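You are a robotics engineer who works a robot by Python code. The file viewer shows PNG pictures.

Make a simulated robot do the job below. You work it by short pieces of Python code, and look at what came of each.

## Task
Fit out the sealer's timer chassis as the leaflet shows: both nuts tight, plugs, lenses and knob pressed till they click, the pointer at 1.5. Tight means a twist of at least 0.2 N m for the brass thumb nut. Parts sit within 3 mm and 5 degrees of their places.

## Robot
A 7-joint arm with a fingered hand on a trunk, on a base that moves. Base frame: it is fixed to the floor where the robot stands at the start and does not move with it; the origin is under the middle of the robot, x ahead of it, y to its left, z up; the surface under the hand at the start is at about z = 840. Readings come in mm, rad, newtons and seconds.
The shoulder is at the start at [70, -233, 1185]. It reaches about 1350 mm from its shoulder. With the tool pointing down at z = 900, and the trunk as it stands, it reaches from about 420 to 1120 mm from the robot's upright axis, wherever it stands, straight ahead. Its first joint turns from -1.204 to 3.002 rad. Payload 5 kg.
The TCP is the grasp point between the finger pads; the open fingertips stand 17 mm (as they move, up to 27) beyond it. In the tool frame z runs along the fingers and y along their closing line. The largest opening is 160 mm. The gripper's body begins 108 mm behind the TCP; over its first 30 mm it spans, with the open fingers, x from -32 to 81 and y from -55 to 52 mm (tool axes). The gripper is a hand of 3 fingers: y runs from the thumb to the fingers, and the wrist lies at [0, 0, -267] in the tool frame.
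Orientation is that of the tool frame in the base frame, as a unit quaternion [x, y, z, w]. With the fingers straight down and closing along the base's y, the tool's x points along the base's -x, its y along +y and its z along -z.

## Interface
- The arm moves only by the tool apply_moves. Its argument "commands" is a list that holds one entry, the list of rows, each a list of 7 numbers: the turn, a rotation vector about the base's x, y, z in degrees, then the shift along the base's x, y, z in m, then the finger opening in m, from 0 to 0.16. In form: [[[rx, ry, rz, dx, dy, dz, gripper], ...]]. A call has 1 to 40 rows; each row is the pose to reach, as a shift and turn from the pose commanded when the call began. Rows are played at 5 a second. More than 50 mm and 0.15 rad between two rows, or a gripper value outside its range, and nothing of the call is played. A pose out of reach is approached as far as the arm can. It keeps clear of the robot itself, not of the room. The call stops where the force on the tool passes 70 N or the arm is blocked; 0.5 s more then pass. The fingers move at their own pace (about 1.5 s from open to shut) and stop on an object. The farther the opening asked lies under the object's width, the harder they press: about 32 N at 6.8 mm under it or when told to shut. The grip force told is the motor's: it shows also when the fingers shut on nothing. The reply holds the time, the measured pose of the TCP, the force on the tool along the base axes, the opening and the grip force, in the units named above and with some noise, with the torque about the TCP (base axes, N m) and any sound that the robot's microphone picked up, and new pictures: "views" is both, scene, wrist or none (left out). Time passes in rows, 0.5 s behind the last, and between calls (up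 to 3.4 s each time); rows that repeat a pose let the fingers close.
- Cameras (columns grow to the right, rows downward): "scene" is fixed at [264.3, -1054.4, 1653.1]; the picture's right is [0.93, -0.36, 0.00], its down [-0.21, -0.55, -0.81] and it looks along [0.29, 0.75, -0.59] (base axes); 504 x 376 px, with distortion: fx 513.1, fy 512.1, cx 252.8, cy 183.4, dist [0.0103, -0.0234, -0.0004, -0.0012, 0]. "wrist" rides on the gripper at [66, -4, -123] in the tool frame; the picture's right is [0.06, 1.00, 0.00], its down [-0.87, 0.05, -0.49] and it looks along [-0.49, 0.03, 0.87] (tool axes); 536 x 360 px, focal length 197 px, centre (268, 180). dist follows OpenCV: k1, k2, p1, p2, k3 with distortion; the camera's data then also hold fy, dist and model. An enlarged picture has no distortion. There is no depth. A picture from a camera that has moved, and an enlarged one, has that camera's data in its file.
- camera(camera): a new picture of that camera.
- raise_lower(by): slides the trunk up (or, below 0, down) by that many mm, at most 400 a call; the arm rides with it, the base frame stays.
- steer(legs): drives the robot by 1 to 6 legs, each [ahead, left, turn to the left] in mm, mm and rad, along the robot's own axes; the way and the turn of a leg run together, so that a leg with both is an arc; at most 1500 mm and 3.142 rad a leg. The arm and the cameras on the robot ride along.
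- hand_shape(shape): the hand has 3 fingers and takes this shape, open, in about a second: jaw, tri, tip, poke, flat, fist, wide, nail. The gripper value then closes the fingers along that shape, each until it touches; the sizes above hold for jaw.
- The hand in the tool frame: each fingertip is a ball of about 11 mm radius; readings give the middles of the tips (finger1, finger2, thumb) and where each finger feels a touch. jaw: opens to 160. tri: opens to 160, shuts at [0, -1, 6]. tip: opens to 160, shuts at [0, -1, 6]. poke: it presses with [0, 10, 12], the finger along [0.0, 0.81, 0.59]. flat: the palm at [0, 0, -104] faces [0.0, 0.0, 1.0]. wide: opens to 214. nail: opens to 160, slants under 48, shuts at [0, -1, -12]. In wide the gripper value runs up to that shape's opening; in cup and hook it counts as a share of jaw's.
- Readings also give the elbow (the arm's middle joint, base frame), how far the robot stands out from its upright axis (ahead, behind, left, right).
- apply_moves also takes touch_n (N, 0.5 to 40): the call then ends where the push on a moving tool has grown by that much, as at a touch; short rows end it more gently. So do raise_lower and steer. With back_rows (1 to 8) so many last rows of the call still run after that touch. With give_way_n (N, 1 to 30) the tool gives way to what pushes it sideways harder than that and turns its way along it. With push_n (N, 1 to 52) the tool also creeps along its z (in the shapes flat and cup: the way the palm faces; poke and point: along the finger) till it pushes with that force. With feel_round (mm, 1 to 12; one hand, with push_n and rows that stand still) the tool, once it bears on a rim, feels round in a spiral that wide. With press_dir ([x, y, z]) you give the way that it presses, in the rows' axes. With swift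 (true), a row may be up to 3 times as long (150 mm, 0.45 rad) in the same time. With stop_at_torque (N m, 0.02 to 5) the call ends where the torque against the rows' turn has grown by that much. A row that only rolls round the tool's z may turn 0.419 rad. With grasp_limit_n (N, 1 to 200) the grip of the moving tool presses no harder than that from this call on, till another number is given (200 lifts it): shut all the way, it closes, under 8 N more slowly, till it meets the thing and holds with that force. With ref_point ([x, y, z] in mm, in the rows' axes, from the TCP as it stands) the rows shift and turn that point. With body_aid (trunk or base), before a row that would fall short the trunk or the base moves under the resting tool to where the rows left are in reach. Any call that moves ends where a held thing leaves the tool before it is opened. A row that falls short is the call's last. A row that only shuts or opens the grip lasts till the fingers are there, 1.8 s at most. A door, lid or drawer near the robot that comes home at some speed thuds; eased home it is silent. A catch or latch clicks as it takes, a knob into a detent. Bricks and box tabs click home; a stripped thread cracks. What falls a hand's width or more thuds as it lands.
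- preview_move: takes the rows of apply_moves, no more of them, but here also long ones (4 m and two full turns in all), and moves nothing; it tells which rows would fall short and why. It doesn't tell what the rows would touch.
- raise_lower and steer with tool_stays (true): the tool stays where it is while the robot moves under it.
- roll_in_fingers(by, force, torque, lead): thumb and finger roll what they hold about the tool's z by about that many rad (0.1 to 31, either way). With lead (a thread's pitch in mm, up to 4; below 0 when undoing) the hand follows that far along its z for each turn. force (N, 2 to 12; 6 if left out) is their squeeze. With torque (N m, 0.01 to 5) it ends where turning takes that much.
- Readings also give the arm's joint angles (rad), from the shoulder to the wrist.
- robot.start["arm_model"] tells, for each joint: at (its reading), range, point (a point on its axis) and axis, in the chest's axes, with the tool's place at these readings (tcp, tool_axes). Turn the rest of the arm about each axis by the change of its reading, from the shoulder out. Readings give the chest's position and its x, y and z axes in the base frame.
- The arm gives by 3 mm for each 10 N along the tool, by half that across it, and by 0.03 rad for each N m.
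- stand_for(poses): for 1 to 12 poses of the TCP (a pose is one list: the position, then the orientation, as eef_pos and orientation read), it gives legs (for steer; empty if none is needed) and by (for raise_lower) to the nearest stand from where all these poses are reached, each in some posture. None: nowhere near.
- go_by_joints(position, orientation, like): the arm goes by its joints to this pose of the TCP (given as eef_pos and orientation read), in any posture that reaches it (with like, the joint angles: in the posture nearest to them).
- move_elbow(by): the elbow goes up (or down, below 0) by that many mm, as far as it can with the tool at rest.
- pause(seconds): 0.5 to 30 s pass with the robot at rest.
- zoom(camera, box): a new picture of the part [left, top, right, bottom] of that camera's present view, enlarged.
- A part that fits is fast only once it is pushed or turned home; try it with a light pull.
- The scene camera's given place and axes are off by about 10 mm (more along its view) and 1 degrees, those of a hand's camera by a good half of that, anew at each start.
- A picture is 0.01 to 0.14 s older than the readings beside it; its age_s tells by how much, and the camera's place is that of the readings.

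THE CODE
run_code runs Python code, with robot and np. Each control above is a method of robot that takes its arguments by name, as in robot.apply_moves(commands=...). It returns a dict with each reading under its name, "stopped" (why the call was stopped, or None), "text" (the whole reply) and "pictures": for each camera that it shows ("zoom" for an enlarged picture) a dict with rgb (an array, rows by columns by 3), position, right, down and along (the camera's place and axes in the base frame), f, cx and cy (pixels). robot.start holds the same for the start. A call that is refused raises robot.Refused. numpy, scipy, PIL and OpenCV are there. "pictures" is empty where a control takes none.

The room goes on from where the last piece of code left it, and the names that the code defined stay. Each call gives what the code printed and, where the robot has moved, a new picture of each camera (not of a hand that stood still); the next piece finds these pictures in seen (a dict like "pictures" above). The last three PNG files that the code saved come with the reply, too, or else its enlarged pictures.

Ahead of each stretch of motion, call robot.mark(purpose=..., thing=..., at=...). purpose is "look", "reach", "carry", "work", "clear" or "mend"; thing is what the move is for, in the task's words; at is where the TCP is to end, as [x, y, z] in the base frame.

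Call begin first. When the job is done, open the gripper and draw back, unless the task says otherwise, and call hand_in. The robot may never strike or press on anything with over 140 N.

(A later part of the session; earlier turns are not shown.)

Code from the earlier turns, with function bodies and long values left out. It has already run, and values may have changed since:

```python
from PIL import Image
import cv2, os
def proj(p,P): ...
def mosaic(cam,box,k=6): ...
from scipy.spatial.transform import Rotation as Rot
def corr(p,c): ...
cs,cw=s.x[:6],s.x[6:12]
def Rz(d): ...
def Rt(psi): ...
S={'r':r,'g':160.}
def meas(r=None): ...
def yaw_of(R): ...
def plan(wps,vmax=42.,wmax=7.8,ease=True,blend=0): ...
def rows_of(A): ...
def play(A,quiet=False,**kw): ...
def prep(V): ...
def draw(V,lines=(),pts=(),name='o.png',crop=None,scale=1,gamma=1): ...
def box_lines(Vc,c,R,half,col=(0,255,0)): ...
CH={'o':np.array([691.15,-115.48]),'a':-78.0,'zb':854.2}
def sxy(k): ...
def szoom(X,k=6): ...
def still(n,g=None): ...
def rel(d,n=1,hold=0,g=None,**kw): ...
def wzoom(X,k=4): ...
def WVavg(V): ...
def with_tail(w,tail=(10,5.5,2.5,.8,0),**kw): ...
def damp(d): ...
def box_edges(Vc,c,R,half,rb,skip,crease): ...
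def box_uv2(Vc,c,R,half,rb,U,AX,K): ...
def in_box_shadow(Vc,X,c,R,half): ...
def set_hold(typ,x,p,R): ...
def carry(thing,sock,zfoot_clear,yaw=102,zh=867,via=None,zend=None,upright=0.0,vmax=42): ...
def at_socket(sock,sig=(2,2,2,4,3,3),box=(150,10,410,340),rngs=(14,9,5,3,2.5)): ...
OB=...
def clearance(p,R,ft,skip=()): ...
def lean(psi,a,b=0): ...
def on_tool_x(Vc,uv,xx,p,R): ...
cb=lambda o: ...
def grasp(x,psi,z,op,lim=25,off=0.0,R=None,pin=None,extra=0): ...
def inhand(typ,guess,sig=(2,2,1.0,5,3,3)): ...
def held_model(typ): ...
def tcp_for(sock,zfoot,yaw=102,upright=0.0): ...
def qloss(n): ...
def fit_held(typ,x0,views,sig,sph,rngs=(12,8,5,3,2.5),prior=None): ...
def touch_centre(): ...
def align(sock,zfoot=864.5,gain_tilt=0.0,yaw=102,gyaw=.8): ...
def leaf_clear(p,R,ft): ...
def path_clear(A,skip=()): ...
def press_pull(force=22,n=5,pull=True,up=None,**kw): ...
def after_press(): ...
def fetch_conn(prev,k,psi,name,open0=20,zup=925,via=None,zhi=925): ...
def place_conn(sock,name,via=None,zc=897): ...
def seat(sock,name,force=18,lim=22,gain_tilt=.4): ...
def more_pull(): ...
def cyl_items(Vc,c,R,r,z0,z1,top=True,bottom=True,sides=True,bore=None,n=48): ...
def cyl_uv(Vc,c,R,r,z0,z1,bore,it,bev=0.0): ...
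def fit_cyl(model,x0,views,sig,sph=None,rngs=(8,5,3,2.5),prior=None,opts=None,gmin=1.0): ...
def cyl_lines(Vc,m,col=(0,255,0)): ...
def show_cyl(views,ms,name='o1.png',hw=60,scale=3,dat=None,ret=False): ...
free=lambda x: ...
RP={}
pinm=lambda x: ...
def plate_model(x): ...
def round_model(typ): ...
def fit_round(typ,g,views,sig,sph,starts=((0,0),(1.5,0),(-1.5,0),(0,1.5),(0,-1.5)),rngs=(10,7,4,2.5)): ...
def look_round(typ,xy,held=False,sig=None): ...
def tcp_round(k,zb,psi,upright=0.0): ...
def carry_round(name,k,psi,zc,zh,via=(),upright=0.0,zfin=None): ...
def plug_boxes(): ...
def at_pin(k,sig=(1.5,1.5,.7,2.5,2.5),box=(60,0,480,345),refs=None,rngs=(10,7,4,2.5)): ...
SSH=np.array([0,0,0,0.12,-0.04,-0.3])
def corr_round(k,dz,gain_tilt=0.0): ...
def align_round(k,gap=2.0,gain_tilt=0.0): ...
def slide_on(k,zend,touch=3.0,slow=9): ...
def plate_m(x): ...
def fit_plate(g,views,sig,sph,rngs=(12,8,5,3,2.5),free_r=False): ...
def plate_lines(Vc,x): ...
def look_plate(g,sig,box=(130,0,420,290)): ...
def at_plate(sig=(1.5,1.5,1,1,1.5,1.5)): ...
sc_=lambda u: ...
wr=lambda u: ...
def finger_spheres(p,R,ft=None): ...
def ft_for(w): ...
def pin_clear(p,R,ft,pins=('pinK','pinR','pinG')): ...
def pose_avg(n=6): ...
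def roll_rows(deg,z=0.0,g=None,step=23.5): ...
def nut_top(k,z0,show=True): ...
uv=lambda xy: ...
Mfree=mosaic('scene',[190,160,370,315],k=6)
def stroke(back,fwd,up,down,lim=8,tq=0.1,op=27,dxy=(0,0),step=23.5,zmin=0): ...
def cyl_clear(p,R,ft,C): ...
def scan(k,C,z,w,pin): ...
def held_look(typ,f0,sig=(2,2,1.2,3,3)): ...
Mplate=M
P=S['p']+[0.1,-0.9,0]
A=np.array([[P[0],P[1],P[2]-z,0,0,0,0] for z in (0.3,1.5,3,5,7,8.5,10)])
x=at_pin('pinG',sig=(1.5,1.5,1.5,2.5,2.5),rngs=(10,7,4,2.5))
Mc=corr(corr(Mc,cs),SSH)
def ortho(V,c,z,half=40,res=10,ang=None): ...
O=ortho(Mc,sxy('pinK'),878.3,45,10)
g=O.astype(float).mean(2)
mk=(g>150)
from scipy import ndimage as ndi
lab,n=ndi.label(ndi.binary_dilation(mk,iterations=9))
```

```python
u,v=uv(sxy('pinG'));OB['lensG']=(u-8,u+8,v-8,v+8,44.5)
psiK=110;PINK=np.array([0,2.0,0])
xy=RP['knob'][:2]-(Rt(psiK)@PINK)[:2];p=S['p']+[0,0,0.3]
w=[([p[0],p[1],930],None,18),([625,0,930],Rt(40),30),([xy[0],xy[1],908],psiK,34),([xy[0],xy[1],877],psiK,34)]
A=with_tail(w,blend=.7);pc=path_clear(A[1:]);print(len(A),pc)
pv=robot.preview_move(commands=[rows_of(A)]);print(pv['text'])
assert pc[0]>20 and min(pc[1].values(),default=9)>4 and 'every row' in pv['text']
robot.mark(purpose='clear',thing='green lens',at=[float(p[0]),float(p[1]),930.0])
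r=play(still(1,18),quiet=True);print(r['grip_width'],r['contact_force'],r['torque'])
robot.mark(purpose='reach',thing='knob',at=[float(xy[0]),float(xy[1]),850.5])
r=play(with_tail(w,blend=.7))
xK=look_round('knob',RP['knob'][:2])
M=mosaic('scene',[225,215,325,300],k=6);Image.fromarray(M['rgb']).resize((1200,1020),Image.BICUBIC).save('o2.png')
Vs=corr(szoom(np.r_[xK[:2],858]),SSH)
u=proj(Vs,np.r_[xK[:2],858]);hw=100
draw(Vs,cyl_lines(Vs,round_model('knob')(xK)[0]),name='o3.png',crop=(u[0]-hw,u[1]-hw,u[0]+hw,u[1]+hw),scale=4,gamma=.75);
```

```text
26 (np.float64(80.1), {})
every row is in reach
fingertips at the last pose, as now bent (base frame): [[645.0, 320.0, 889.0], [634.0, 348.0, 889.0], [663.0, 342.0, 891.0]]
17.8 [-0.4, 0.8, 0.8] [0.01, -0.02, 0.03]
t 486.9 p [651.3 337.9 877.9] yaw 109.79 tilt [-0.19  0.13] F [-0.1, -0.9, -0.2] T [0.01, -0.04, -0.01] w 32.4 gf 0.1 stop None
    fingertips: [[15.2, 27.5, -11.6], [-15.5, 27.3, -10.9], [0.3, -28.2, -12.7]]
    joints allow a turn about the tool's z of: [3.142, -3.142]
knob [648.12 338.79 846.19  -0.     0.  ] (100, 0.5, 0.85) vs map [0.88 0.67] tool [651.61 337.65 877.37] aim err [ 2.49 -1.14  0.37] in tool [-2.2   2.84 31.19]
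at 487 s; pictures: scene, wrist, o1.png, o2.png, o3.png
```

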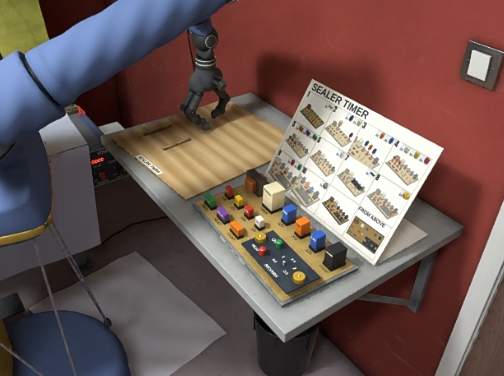

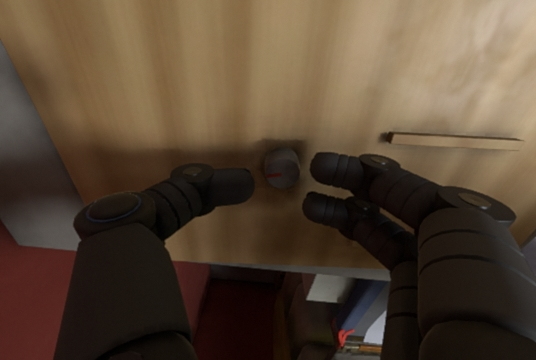

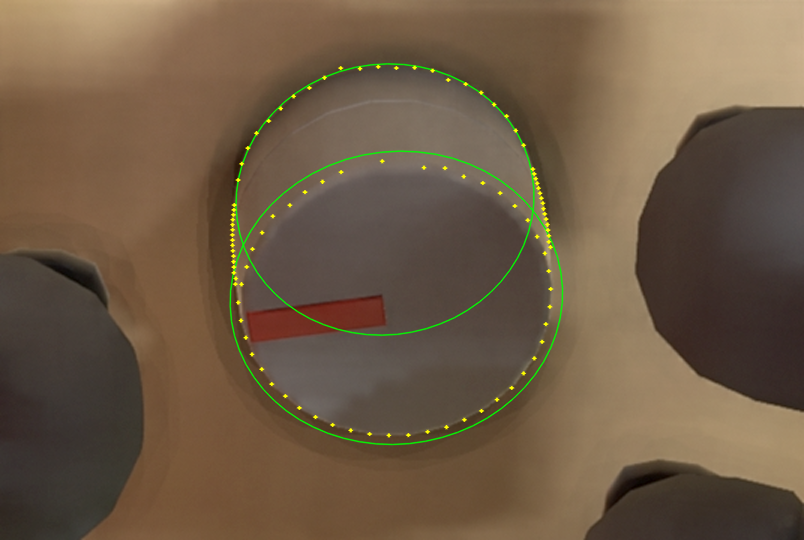

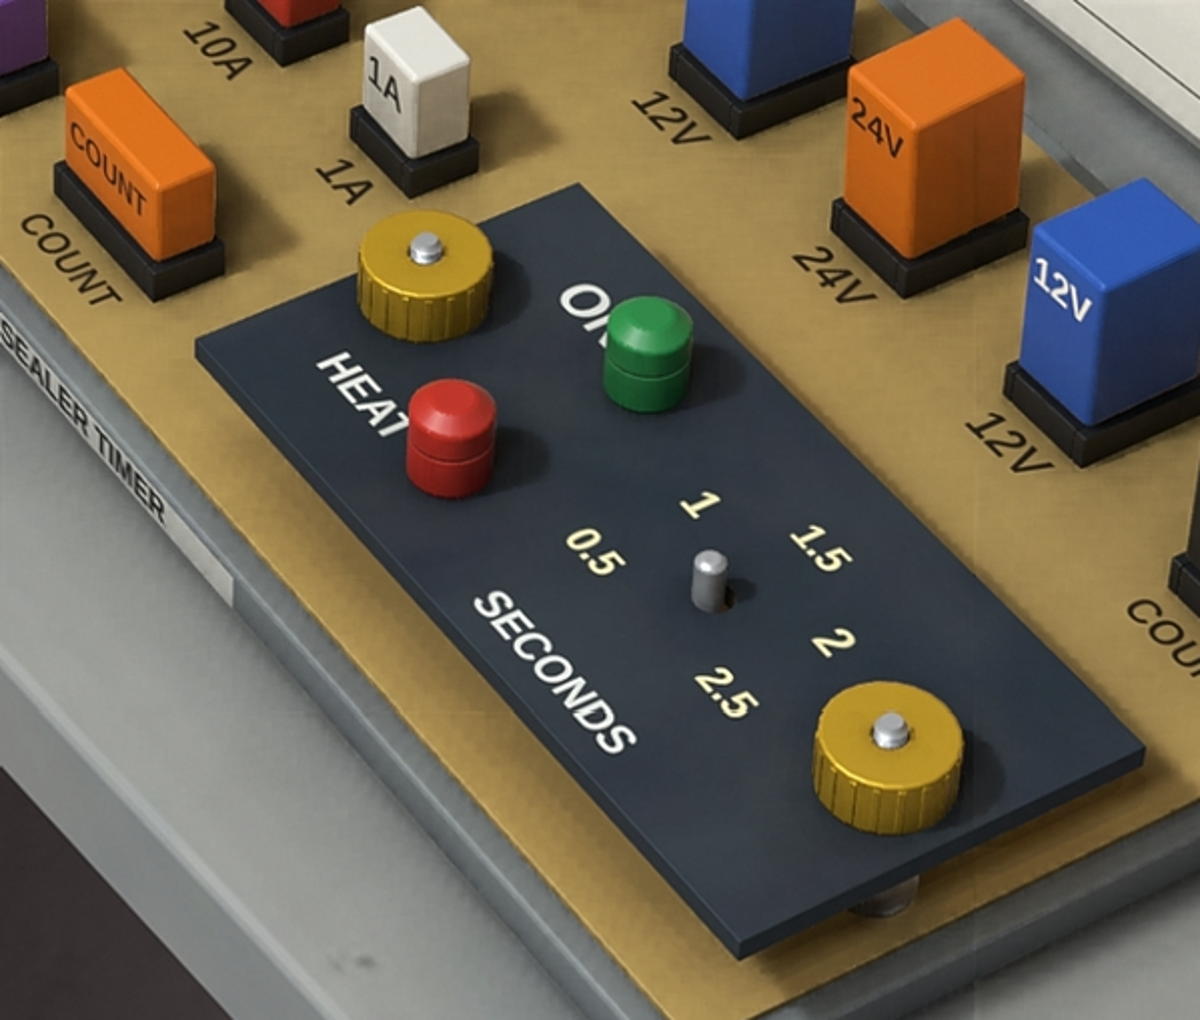

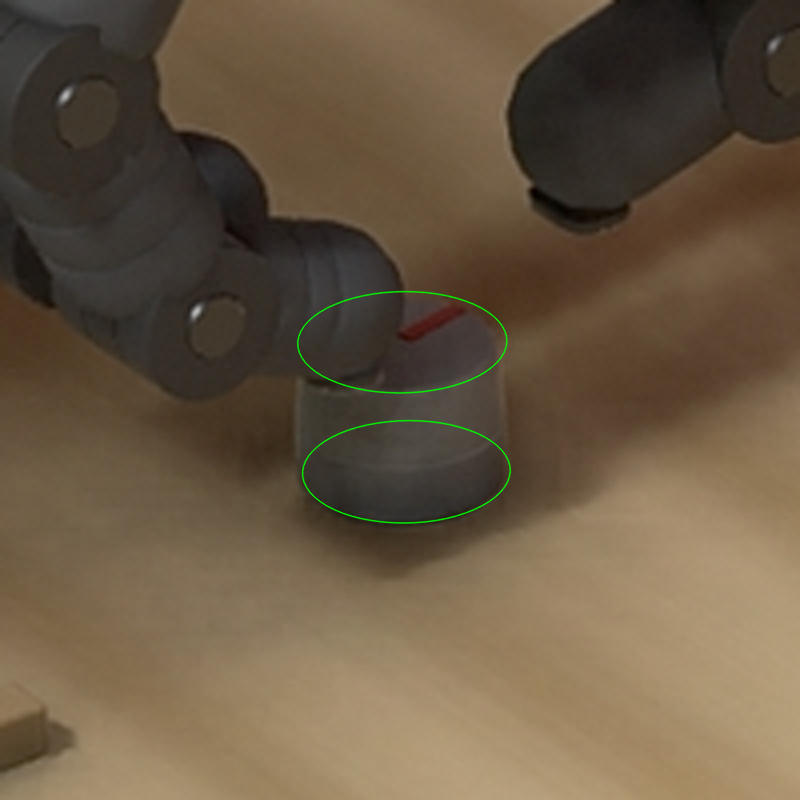

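```python
def pointer(V,x,ztop=21.6):
    im=V['rgb'].astype(float);red=(im[...,0]-0.5*(im[...,1]+im[...,2]))/(im.sum(2)/3+10)
    Rk=Rot.from_rotvec(np.radians([x[3],x[4],0])).as_matrix();c=np.array(x[:3])+Rk[:,2]*ztop
    g=(np.arange(400)-199.5)/12.;U,Vv=np.meshgrid(g,g)
    X=c+np.outer(U.ravel(),Rk[:,0])+np.outer(Vv.ravel(),Rk[:,1]);u=proj(V,X).astype(np.float32)
    o=cv2.remap(red.astype(np.float32),u[:,0].reshape(U.shape),u[:,1].reshape(U.shape),cv2.INTER_LINEAR)
    inside=np.hypot(U,Vv)<14.5;bg=np.median(o[np.hypot(U,Vv)<11]);hi=np.percentile(o[inside],98)
    mk=(o>(bg+hi)/2)&inside;lab,n=ndi.label(mk);mk=lab==(np.argmax(np.bincount(lab[mk])))
    Pm=np.c_[U[mk],Vv[mk]];m=Pm.mean(0);ev,E=np.linalg.eigh(np.cov(Pm.T));d=E[:,1]*np.sign(E[:,1]@m)
    a=np.degrees(np.arctan2(d[1],d[0]));print('pointer by its edges %.2f, by its middle %.2f'%(a,np.degrees(np.arctan2(m[1],m[0]))),'size',np.sqrt(12*ev).round(2),'mid r %.2f'%np.hypot(*m))
    return a
V=wzoom(np.r_[xK[:2],862],k=6);W,p,R=WVavg(V);aK=pointer(W,xK);pointer(Vs,xK)
xx=xK.copy();xx[:2]=S['p'][:2]+(Rt(psiK)@PINK)[:2]+damp(np.r_[xK[:2]-S['p'][:2]-(Rt(psiK)@PINK)[:2],0])[:2]
r=grasp(xx,psiK,850.2,29,lim=6,pin=PINK,extra=1)
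zg=r['eef_pos'][2]
robot.mark(purpose='carry',thing='knob',at=[*map(float,sxy('pinK')),881.0])
r=rel([0,0,20],n=3,g=0,grasp_limit_n=8)
x=held_look('knob',(0,2,zg-846.2-1.5));aK=pointer(S['W'],x);print('hand yaw',yaw_of(S['R']),yaw_of(meas()[1]))
```

```text
pointer by its edges 31.89, by its middle 34.14 size [ 2.9  11.47] mid r 6.78
pointer by its edges 22.14, by its middle 29.43 size [ 6.88 14.86] mid r 8.71
t 488.9 p [649.5 338.3 850.8] yaw 109.79 tilt [-0.19  0.13] F [-0.8, 0.3, -0.4] T [0.0, -0.01, -0.01] w 17.5 gf 5.0 stop None
    mean force: [0.1, -0.12, 0.3]
    fingertips: [[15.4, 18.5, -12.2], [-14.9, 19.0, -11.9], [-0.7, -23.1, -12.8]]
    touch: [[9.3, 9.5, -10.3], [-8.8, 11.7, -8.2], [0.2, -12.6, -12.7]]
    joints allow a turn about the tool's z of: [3.142, -2.967]
t 490.0 p [649.2 338.9 868.7] yaw 109.79 tilt [-0.19  0.13] F [0.4, 0.2, -0.3] T [0.01, -0.03, 0.01] w 16.4 gf 6.2 stop None
    fingertips: [[15.4, 18.5, -12.2], [-15.2, 18.4, -11.2], [-0.4, -20.9, -13.8]]
    touch: [[8.6, 10.7, -9.3], [-9.1, 11.1, -8.4], [-0.1, -12.0, -12.3]]
    joints allow a turn about the tool's z of: [3.142, -3.142]
[648.6  339.18 864.84  -1.48  -2.46] (63, 0.3, 0.87) in tool [0.19 0.86 3.45]
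pointer by its edges 30.00, by its middle 31.72 size [ 2.95 11.53] mid r 6.72
hand yaw 109.99999999999999 109.79041052430681
at 490 s; pictures: scene, wrist, o1.png
```

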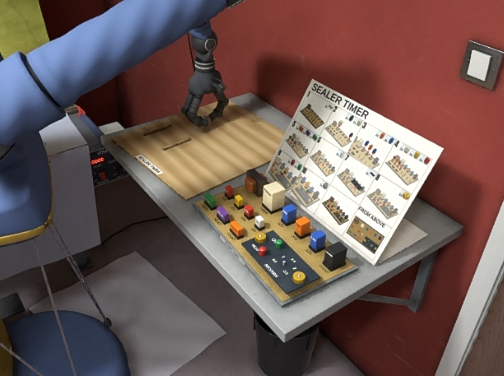

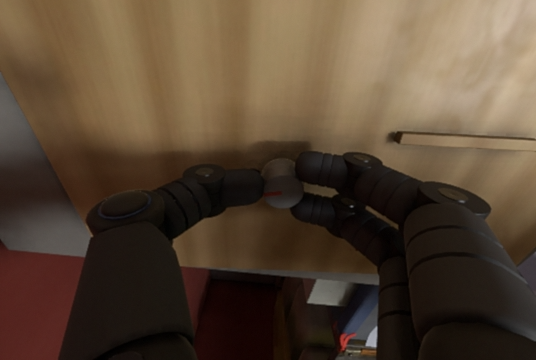

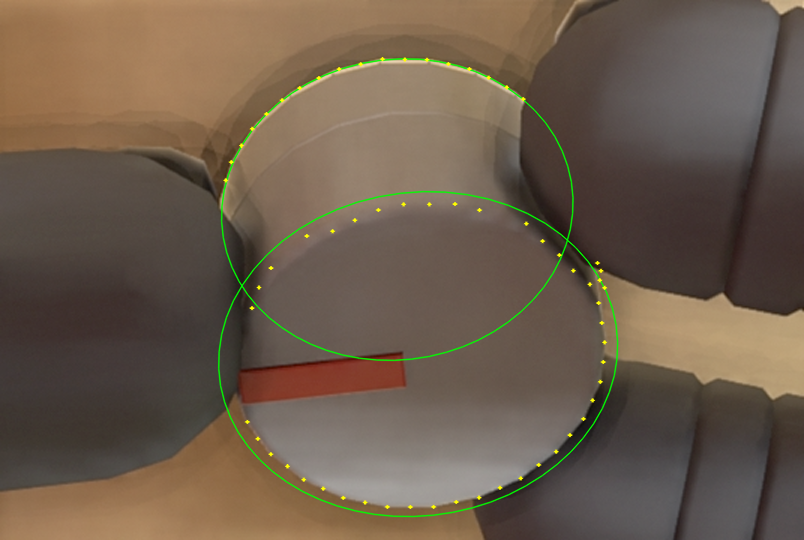

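```python
r=carry_round('knob','pinK',92,924,892.0,via=[(620,0,101)],upright=0.6,zfin=878.3)
x=at_pin('pinK',sig=(1.5,1.5,1.0,2.5,2.5),rngs=(10,7,4,2.5))
aK=pointer(S['W6'],x);pointer(S['Vs'],x);
```

```text
(np.float64(89.5), {})
t 495.1 p [ 624.9 -335.9  894.8] yaw 92.01 tilt [-1.4   1.35] F [0.3, 0.8, 0.5] T [0.01, 0.0, -0.02] w 16.4 gf 7.5 stop None
    fingertips: [[15.4, 18.5, -12.2], [-15.0, 18.5, -11.8], [-0.3, -21.3, -12.9]]
    touch: [[8.5, 9.9, -6.7], [-9.5, 11.1, -7.3], [0.1, -11.9, -12.4]]
    joints allow a turn about the tool's z of: [3.665, -2.269]
 cam fit: rot [ 0.04 -0.01  0.01] shift(base) [-0.68  0.01  0.67] (442, 0.64, 0.77)
 pred [ 622.94 -336.37  892.08   -0.91   -0.49] 
 wrist [ 623.37 -336.55  892.16   -1.25   -0.55] (50, 0.31, 0.72) 
 both  [ 623.47 -336.49  892.26   -0.43   -0.9 ] (126, 0.53, 0.77) 
 off [-0.12 -0.14] gap 3.9 tool [ 623.89 -336.23  895.51] aim err [-0.63 -0.02  0.08]
pointer by its edges 12.53, by its middle 15.03 size [ 2.95 11.34] mid r 6.69
pointer by its edges 12.46, by its middle 13.64 size [ 2.91 11.37] mid r 7.06
at 495 s; pictures: scene, wrist, o1.png
```

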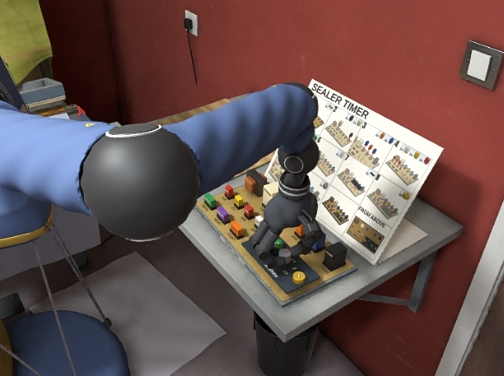

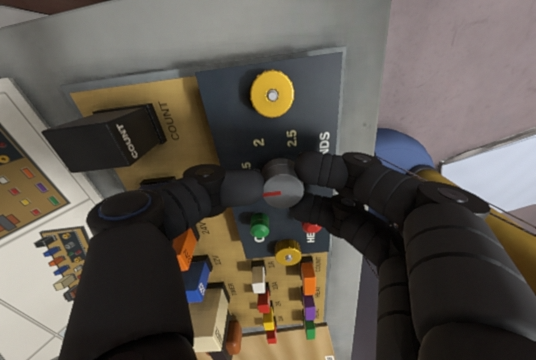

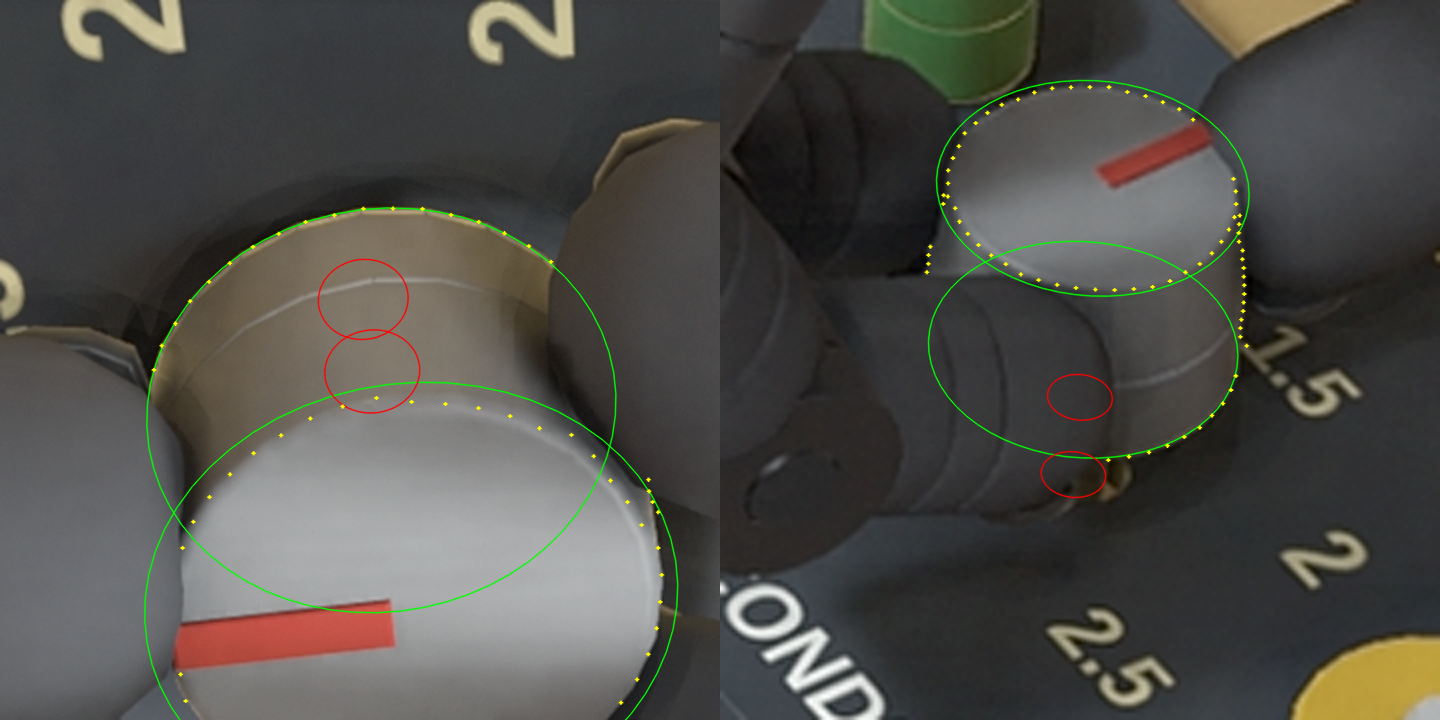

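```python
zb=slide_on('pinK',879.0,touch=3.0)
x=at_pin('pinK',sig=(1.5,1.5,1.5,2.5,2.5),rngs=(10,7,4,2.5))
aK=pointer(S['W6'],x);pointer(S['Vs'],x);
```

```text
t 497.3 p [ 624.7 -335.8  881.3] yaw 91.93 tilt [-1.4   1.35] F [3.0, -0.5, -1.4] T [0.03, 0.0, -0.02] w 16.4 gf 8.2 stop stopped in row 7: the force on the tool changed by as much as was asked; the commanded pose now lies on the row's line, as far along as the tool got
    fingertips: [[14.6, 17.4, -12.3], [-14.1, 17.5, -11.0], [-0.3, -22.0, -12.6]]
    touch: [[8.9, 10.0, -5.6], [-9.0, 9.8, -7.0], [-0.1, -13.1, -12.2]]
    joints allow a turn about the tool's z of: [3.665, -2.269]
    heard: snap
    stopped in row 7: the force on the tool changed by as much as was asked; the commanded pose now lies on the row's line, as far along as the tool got
part bottom at 878.1
 cam fit: rot [ 0.06 -0.01  0.01] shift(base) [-0.6   0.09  0.35] (341, 0.57, 0.79)
 pred [ 622.94 -336.47  878.26   -0.45   -0.92] 
 wrist [ 623.43 -336.47  877.94   -0.32   -0.62] (47, 0.55, 0.74) 
 both  [ 623.45 -336.63  878.31   -0.32   -0.27] (121, 0.64, 0.67) 
 off [-0.15 -0.28] gap -10.1 tool [ 623.35 -336.21  881.51] aim err [-1.35 -0.41  0.21]
pointer by its edges 12.77, by its middle 14.76 size [ 2.93 11.26] mid r 6.63
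pointer by its edges 12.45, by its middle 14.03 size [ 2.91 11.26] mid r 6.93
at 497 s; pictures: scene, wrist, o1.png
```

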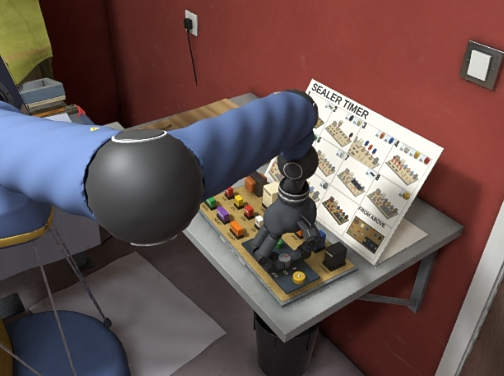

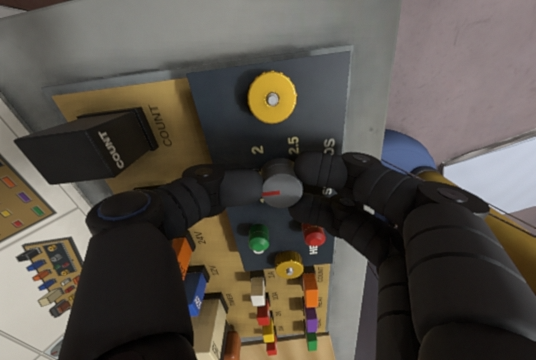

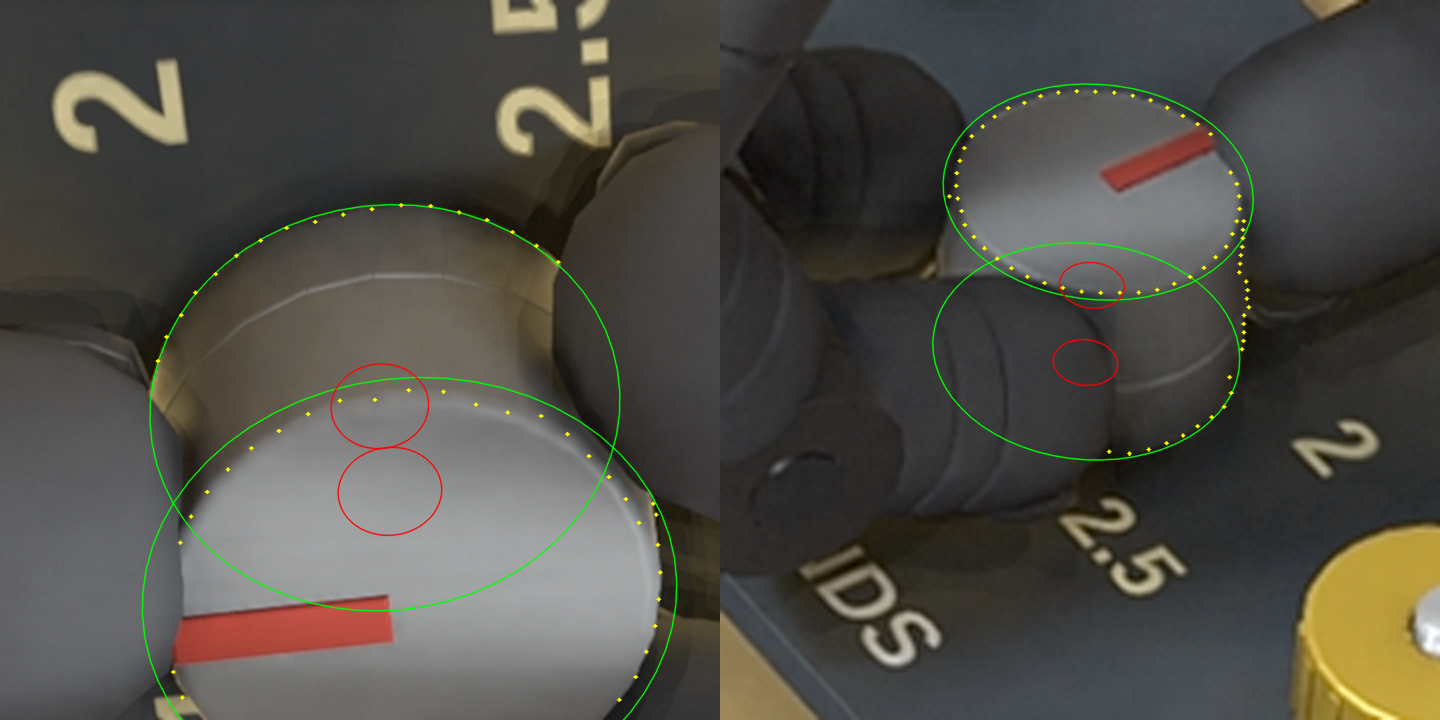

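```python
robot.mark(purpose='work',thing='knob',at=[*map(float,S['p'])])
r=rel([0.2,0,1.3],n=2,hold=2)
more_pull()
x=at_pin('pinK',sig=(1.5,1.5,1.5,2.5,2.5),rngs=(10,7,4,2.5))
aK=pointer(S['W6'],x);pointer(S['Vs'],x);
```

```text
t 498.1 p [ 624.2 -335.7  881.8] yaw 91.85 tilt [-1.48  1.44] F [-0.4, 0.4, -4.1] T [0.0, -0.03, -0.01] w 15.6 gf 7.3 stop None
    mean force: [0.7, 1.32, -3.19]
    fingertips: [[14.6, 17.4, -12.3], [-14.1, 17.5, -11.0], [-0.3, -22.0, -12.6]]
    touch: [[9.0, 10.2, -5.4], [-7.9, 10.1, -4.4], [-0.4, -13.1, -11.4]]
    joints allow a turn about the tool's z of: [3.665, -2.269]
 cam fit: rot [-0.01 -0.01  0.09] shift(base) [-0.29 -0.39  0.46] (346, 0.57, 0.75)
 pred [ 623.38 -336.48  878.85   -0.28   -0.2 ] 
 wrist [ 623.35 -336.59  878.25   -0.96    0.  ] (49, 0.55, 0.65) 
 both  [ 623.39 -336.54  878.27   -0.3    -0.06] (117, 0.69, 0.68) 
 off [-0.21 -0.18] gap -10.1 tool [ 623.29 -336.07  882.04] aim err [-0.26  0.15 -0.77]
pointer by its edges 12.96, by its middle 14.65 size [ 2.93 11.17] mid r 6.51
pointer by its edges 12.72, by its middle 13.69 size [ 2.9 11.3] mid r 6.93
at 498 s; pictures: scene, wrist, o1.png
```

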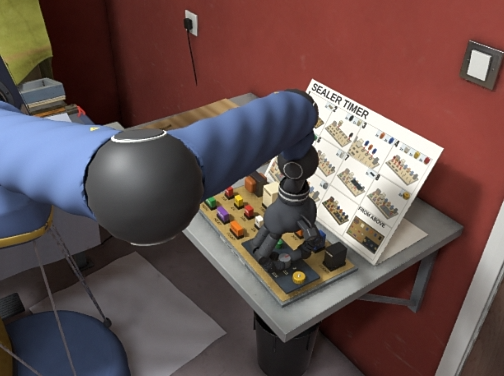

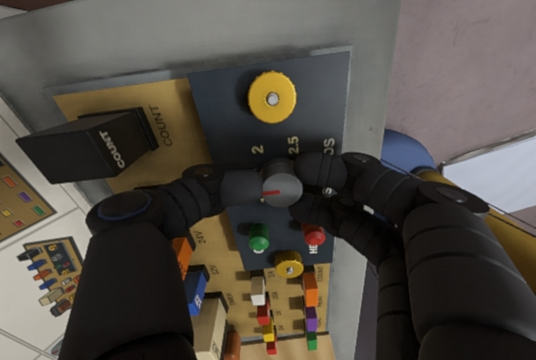

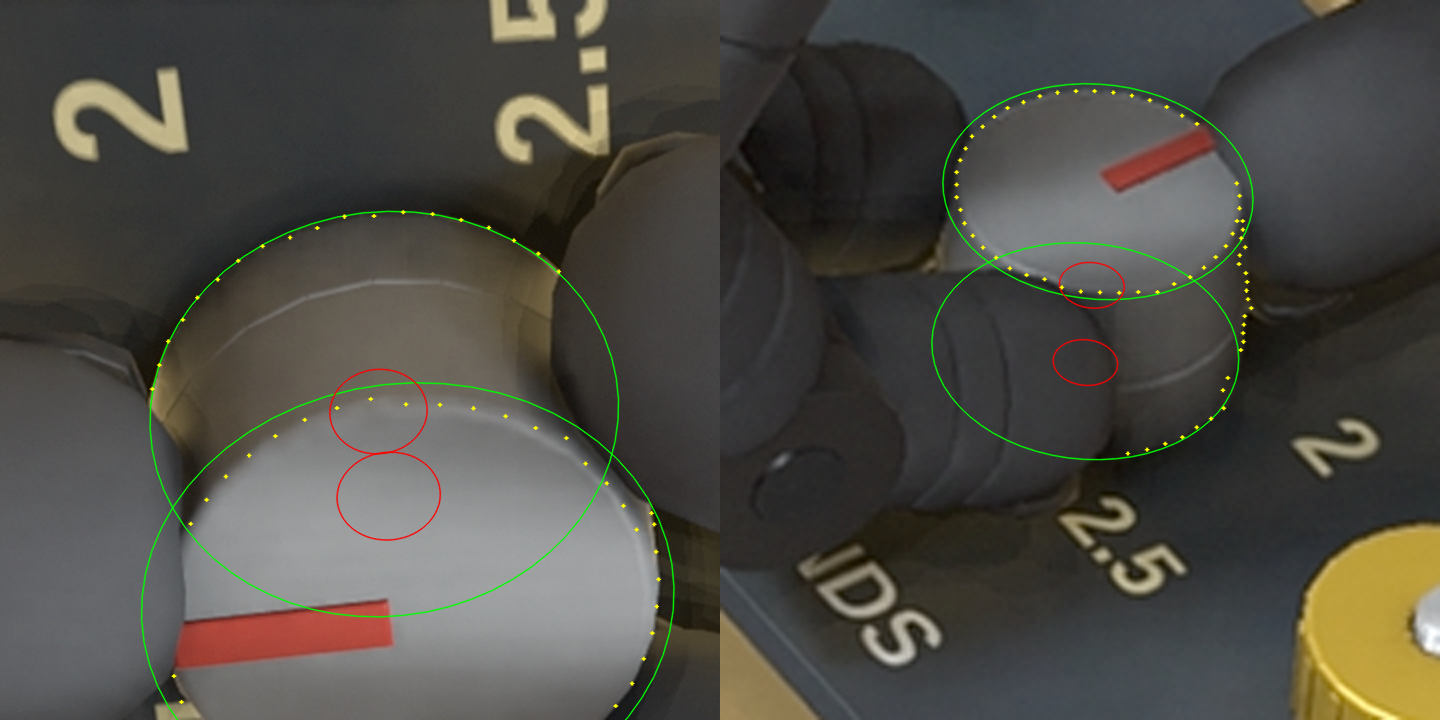

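```python
p=S['p'].copy();end=[585,-250,1040]
w=[([p[0],p[1],935],None,32),(end,Rt(98),100)]
A=plan(w,blend=.7);pv=robot.preview_move(commands=[rows_of(A)]);print(pv['text'],path_clear(A[1:]))
assert 'every row' in pv['text']
robot.mark(purpose='clear',thing='knob',at=[float(v) for v in end])
r=play(still(1,32),quiet=True);print(r['grip_width'],r['contact_force'],r['torque'])
r=play(plan(w,blend=.7))
Mend=mosaic('scene',[190,160,372,315],k=6);Image.fromarray(Mend['rgb']).save('o1.png')
Ml=mosaic('scene',[270,80,445,270],k=6);Image.fromarray(Ml['rgb']).resize((1575,1710),Image.BICUBIC).save('o2.png')
Mw=mosaic('wrist',[130,20,430,330],k=4);Image.fromarray(Mw['rgb']).save('o3.png')
```

```text
every row is in reach
fingertips at the last pose, as now bent (base frame): [[571.0, -267.0, 1054.0], [567.0, -237.0, 1054.0], [608.0, -247.0, 1055.0]] (np.float64(165.5), {})
29.3 [0.0, 0.2, 1.0] [-0.01, -0.01, 0.02]
t 501.0 p [ 586.2 -251.1 1041. ] yaw 97.87 tilt [0.08 0.09] F [-0.1, 0.8, -0.1] T [-0.01, -0.02, -0.01] w 98.7 gf 0.1 stop None
    fingertips: [[15.2, 60.4, 6.7], [-15.4, 60.1, 6.8], [-0.3, -61.7, 4.9]]
    joints allow a turn about the tool's z of: [3.491, -2.269]
at 501 s; pictures: scene, wrist, o1.png, o2.png, o3.png
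```

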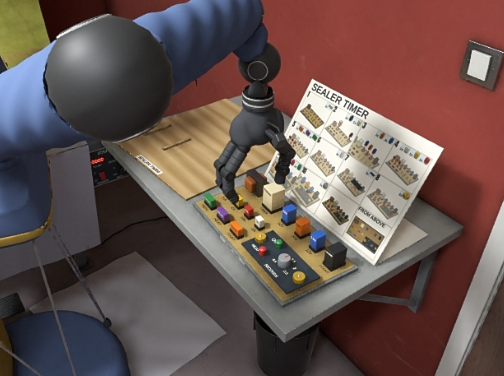

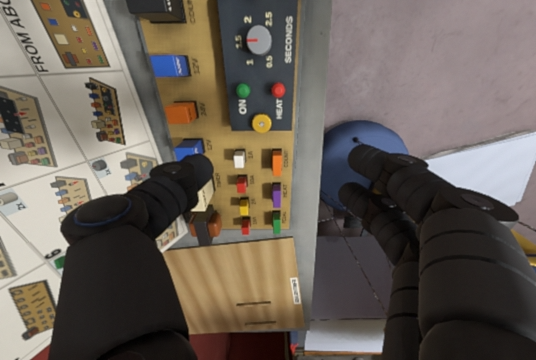

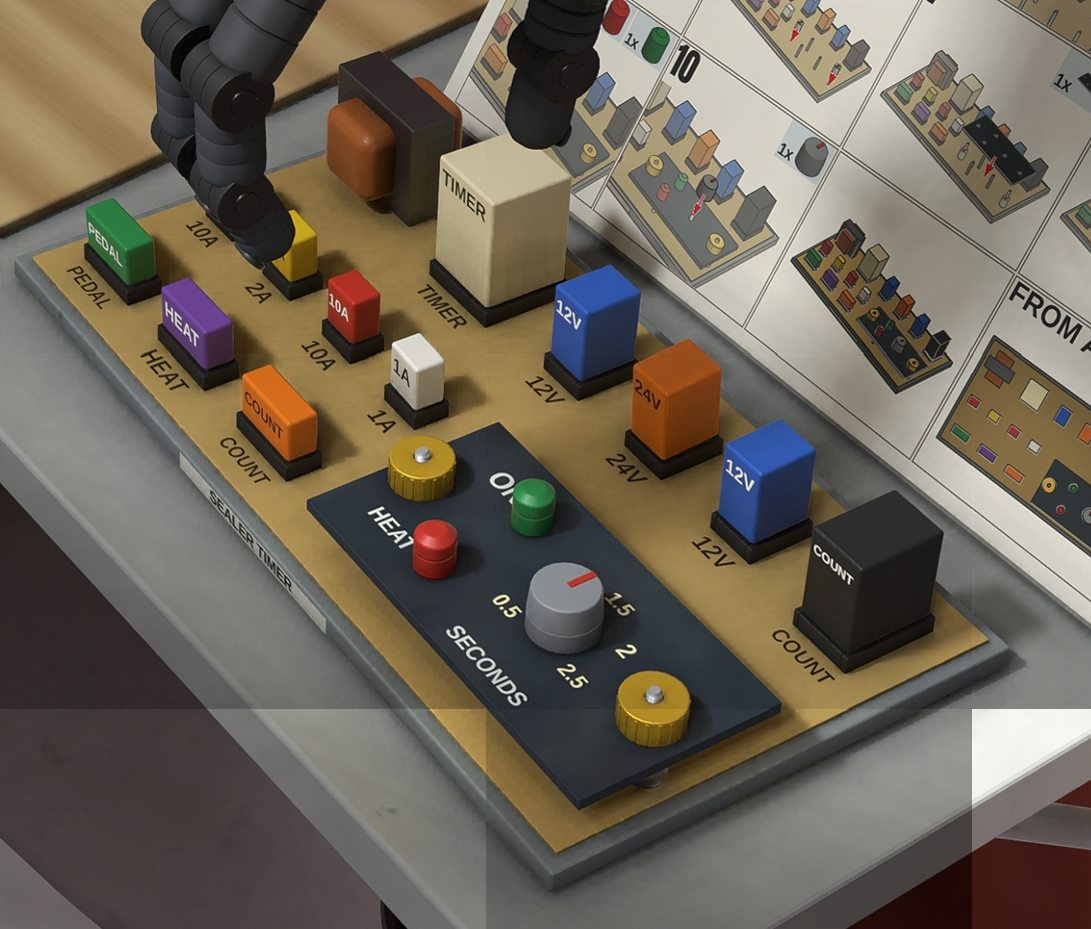

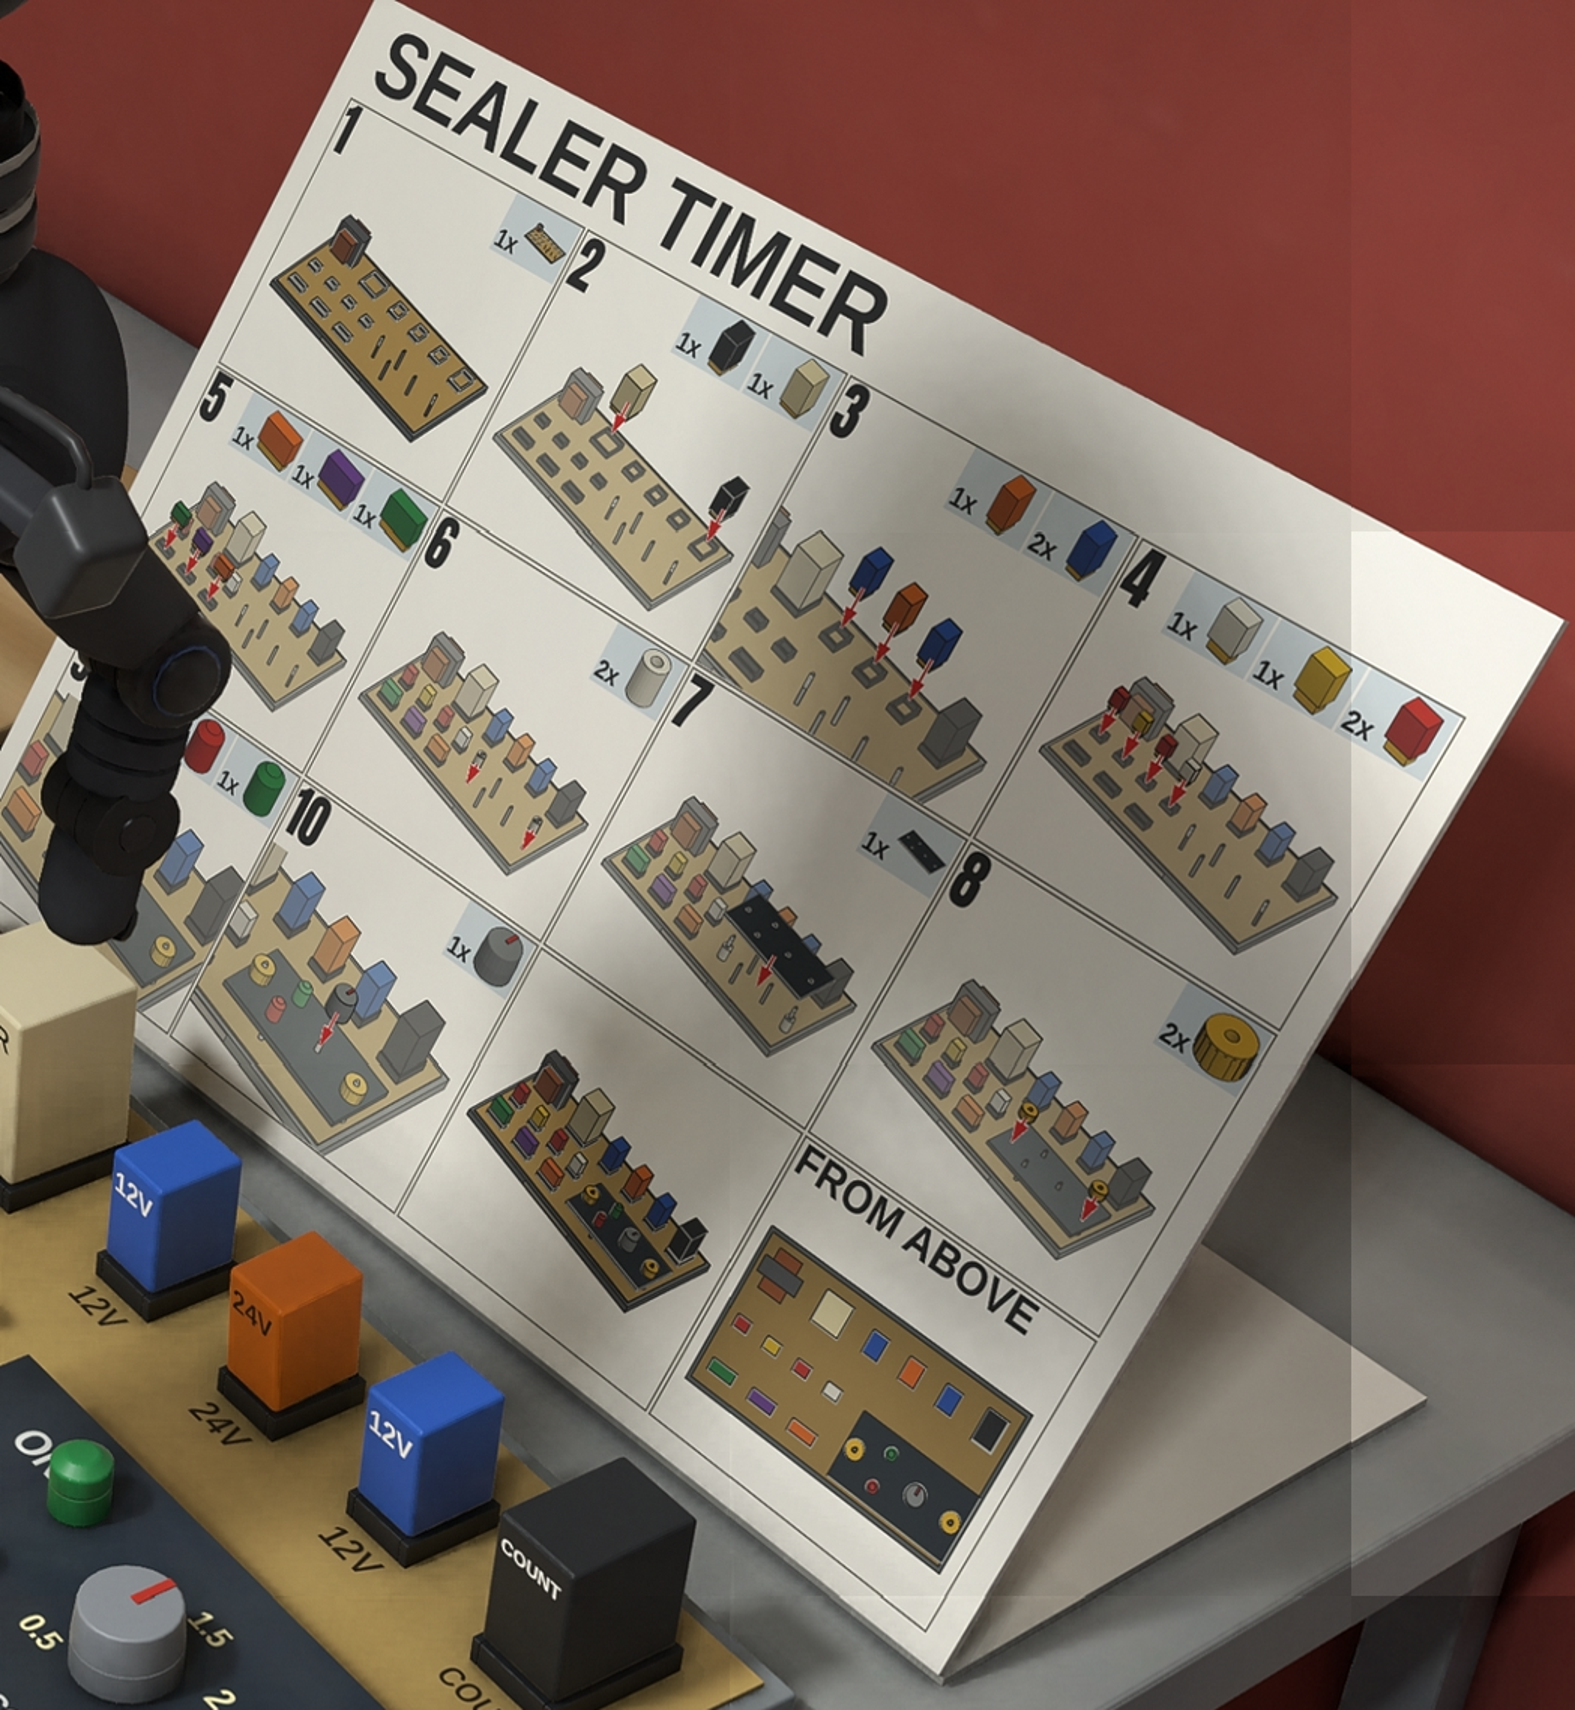

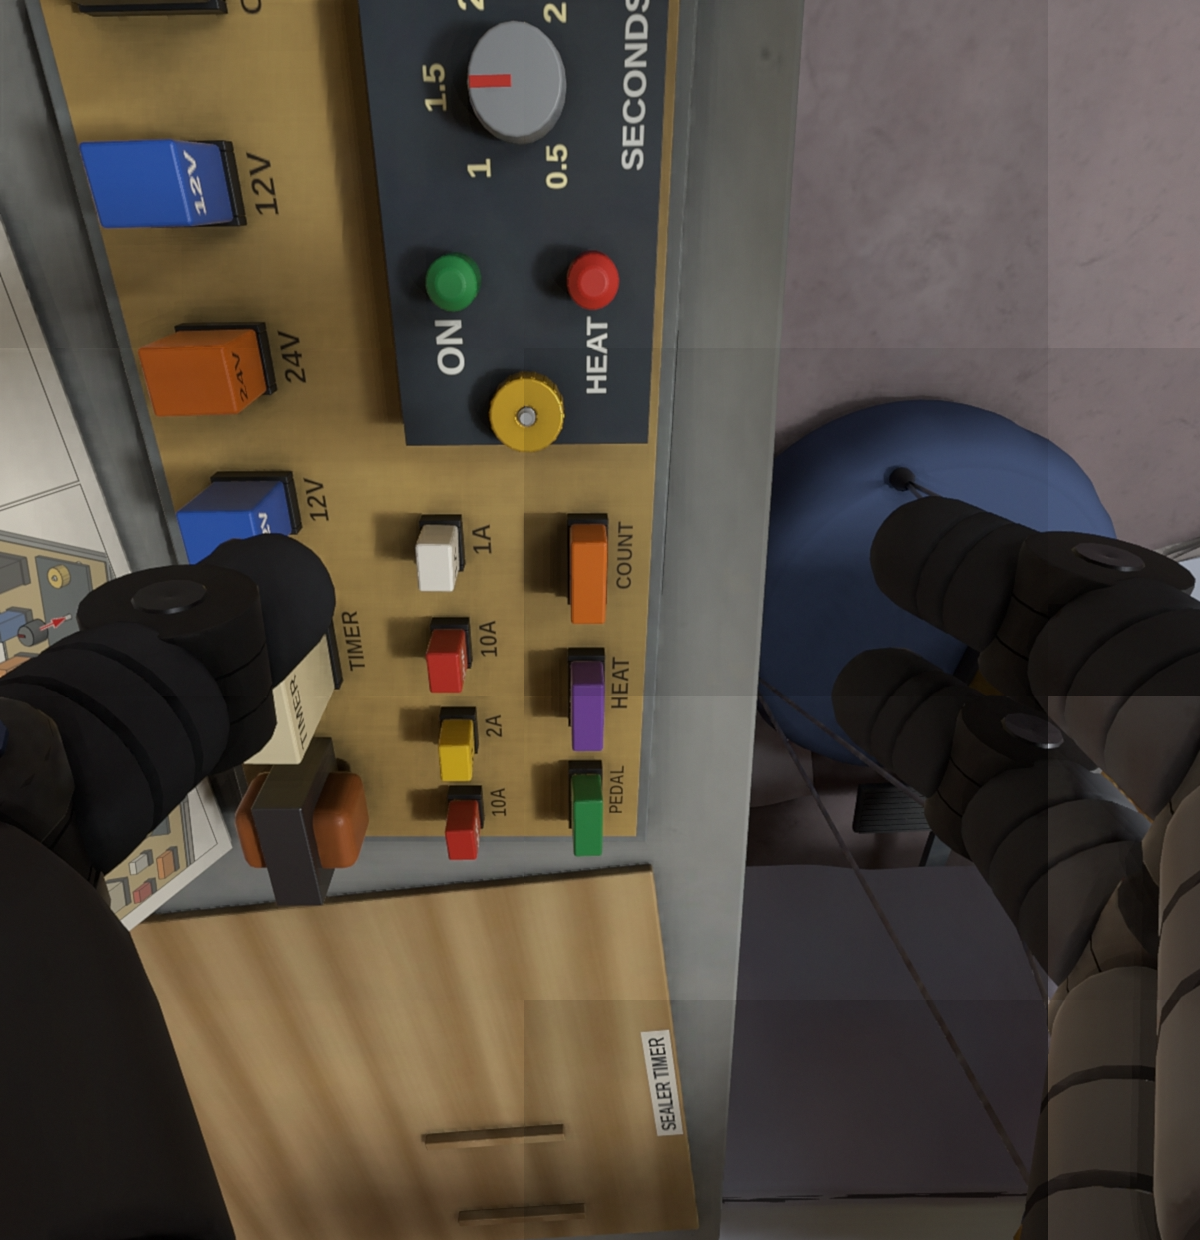

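```python
nosph=finger_spheres(*meas())
for k,typ in (('studL','nut'),('studR','nut'),('pinR','lens'),('pinG','lens'),('pinK','knob')):
    Vs=corr(szoom(np.r_[sxy(k),888]),SSH)
    xs,q,dat=fit_round(typ,np.r_[sxy(k),878.3,0,0],[Vs],(.5,.5,3,2,2),nosph,starts=((0,0),),rngs=(10,7,4,2.5))
    print(k,'off',(xs[:2]-sxy(k)).round(2),'foot %.2f'%xs[2],'tilt',xs[3:].round(1),q)
    if typ=='knob': pointer(Vs,xs)
Mc=dict(Mfree);prep(Mc);Mc=corr(corr(Mc,cs),SSH)
L=[]
for b in plug_boxes():
    try: L+=box_lines(Mc,b)
    except Exception as e: print('no overlay',e);break
draw(Mc,L,name='o1.png',crop=(50,100,500,500),scale=3)
a=Mfree['rgb'].astype(float);b=Mend['rgb'].astype(float)
print(a.shape,b.shape)
for nm,(l,t,r_,bt) in {'10A mid':(320,265,390,365),'1A':(380,330,455,430),'black':(790,485,945,670),'pedal':(80,195,165,305)}.items():
    s,_=cv2.phaseCorrelate(a[t:bt,l:r_].mean(2),b[t:bt,l:r_].mean(2));print(nm,'shift px (0.36 mm each)',np.round(s,2))
```

```text
studL off [-0.02  0.03] foot 878.73 tilt [ 0.8 -0.5] (110, 0.74, 0.66)
studR off [0.03 0.01] foot 878.99 tilt [ 1.5 -0.9] (110, 0.76, 0.64)
pinR off [0.02 0.03] foot 878.42 tilt [-0.7  0.5] (94, 0.38, 0.81)
pinG off [0.04 0.01] foot 878.46 tilt [-0.9  0.2] (94, 0.52, 0.8)
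pinK off [0.02 0.03] foot 877.98 tilt [-0.2 -0.3] (102, 0.53, 0.76)
pointer by its edges 12.23, by its middle 14.13 size [ 2.91 11.5 ] mid r 7.15
no overlay box_lines() missing 2 required positional arguments: 'R' and 'half'
(929, 1079, 3) (929, 1091, 3)
10A mid shift px (0.36 mm each) [ 0.02 -0.04]
1A shift px (0.36 mm each) [0.49 0.  ]
black shift px (0.36 mm each) [-0.    0.01]
pedal shift px (0.36 mm each) [-0.01 -0.11]
at 501 s; pictures: o1.png
```

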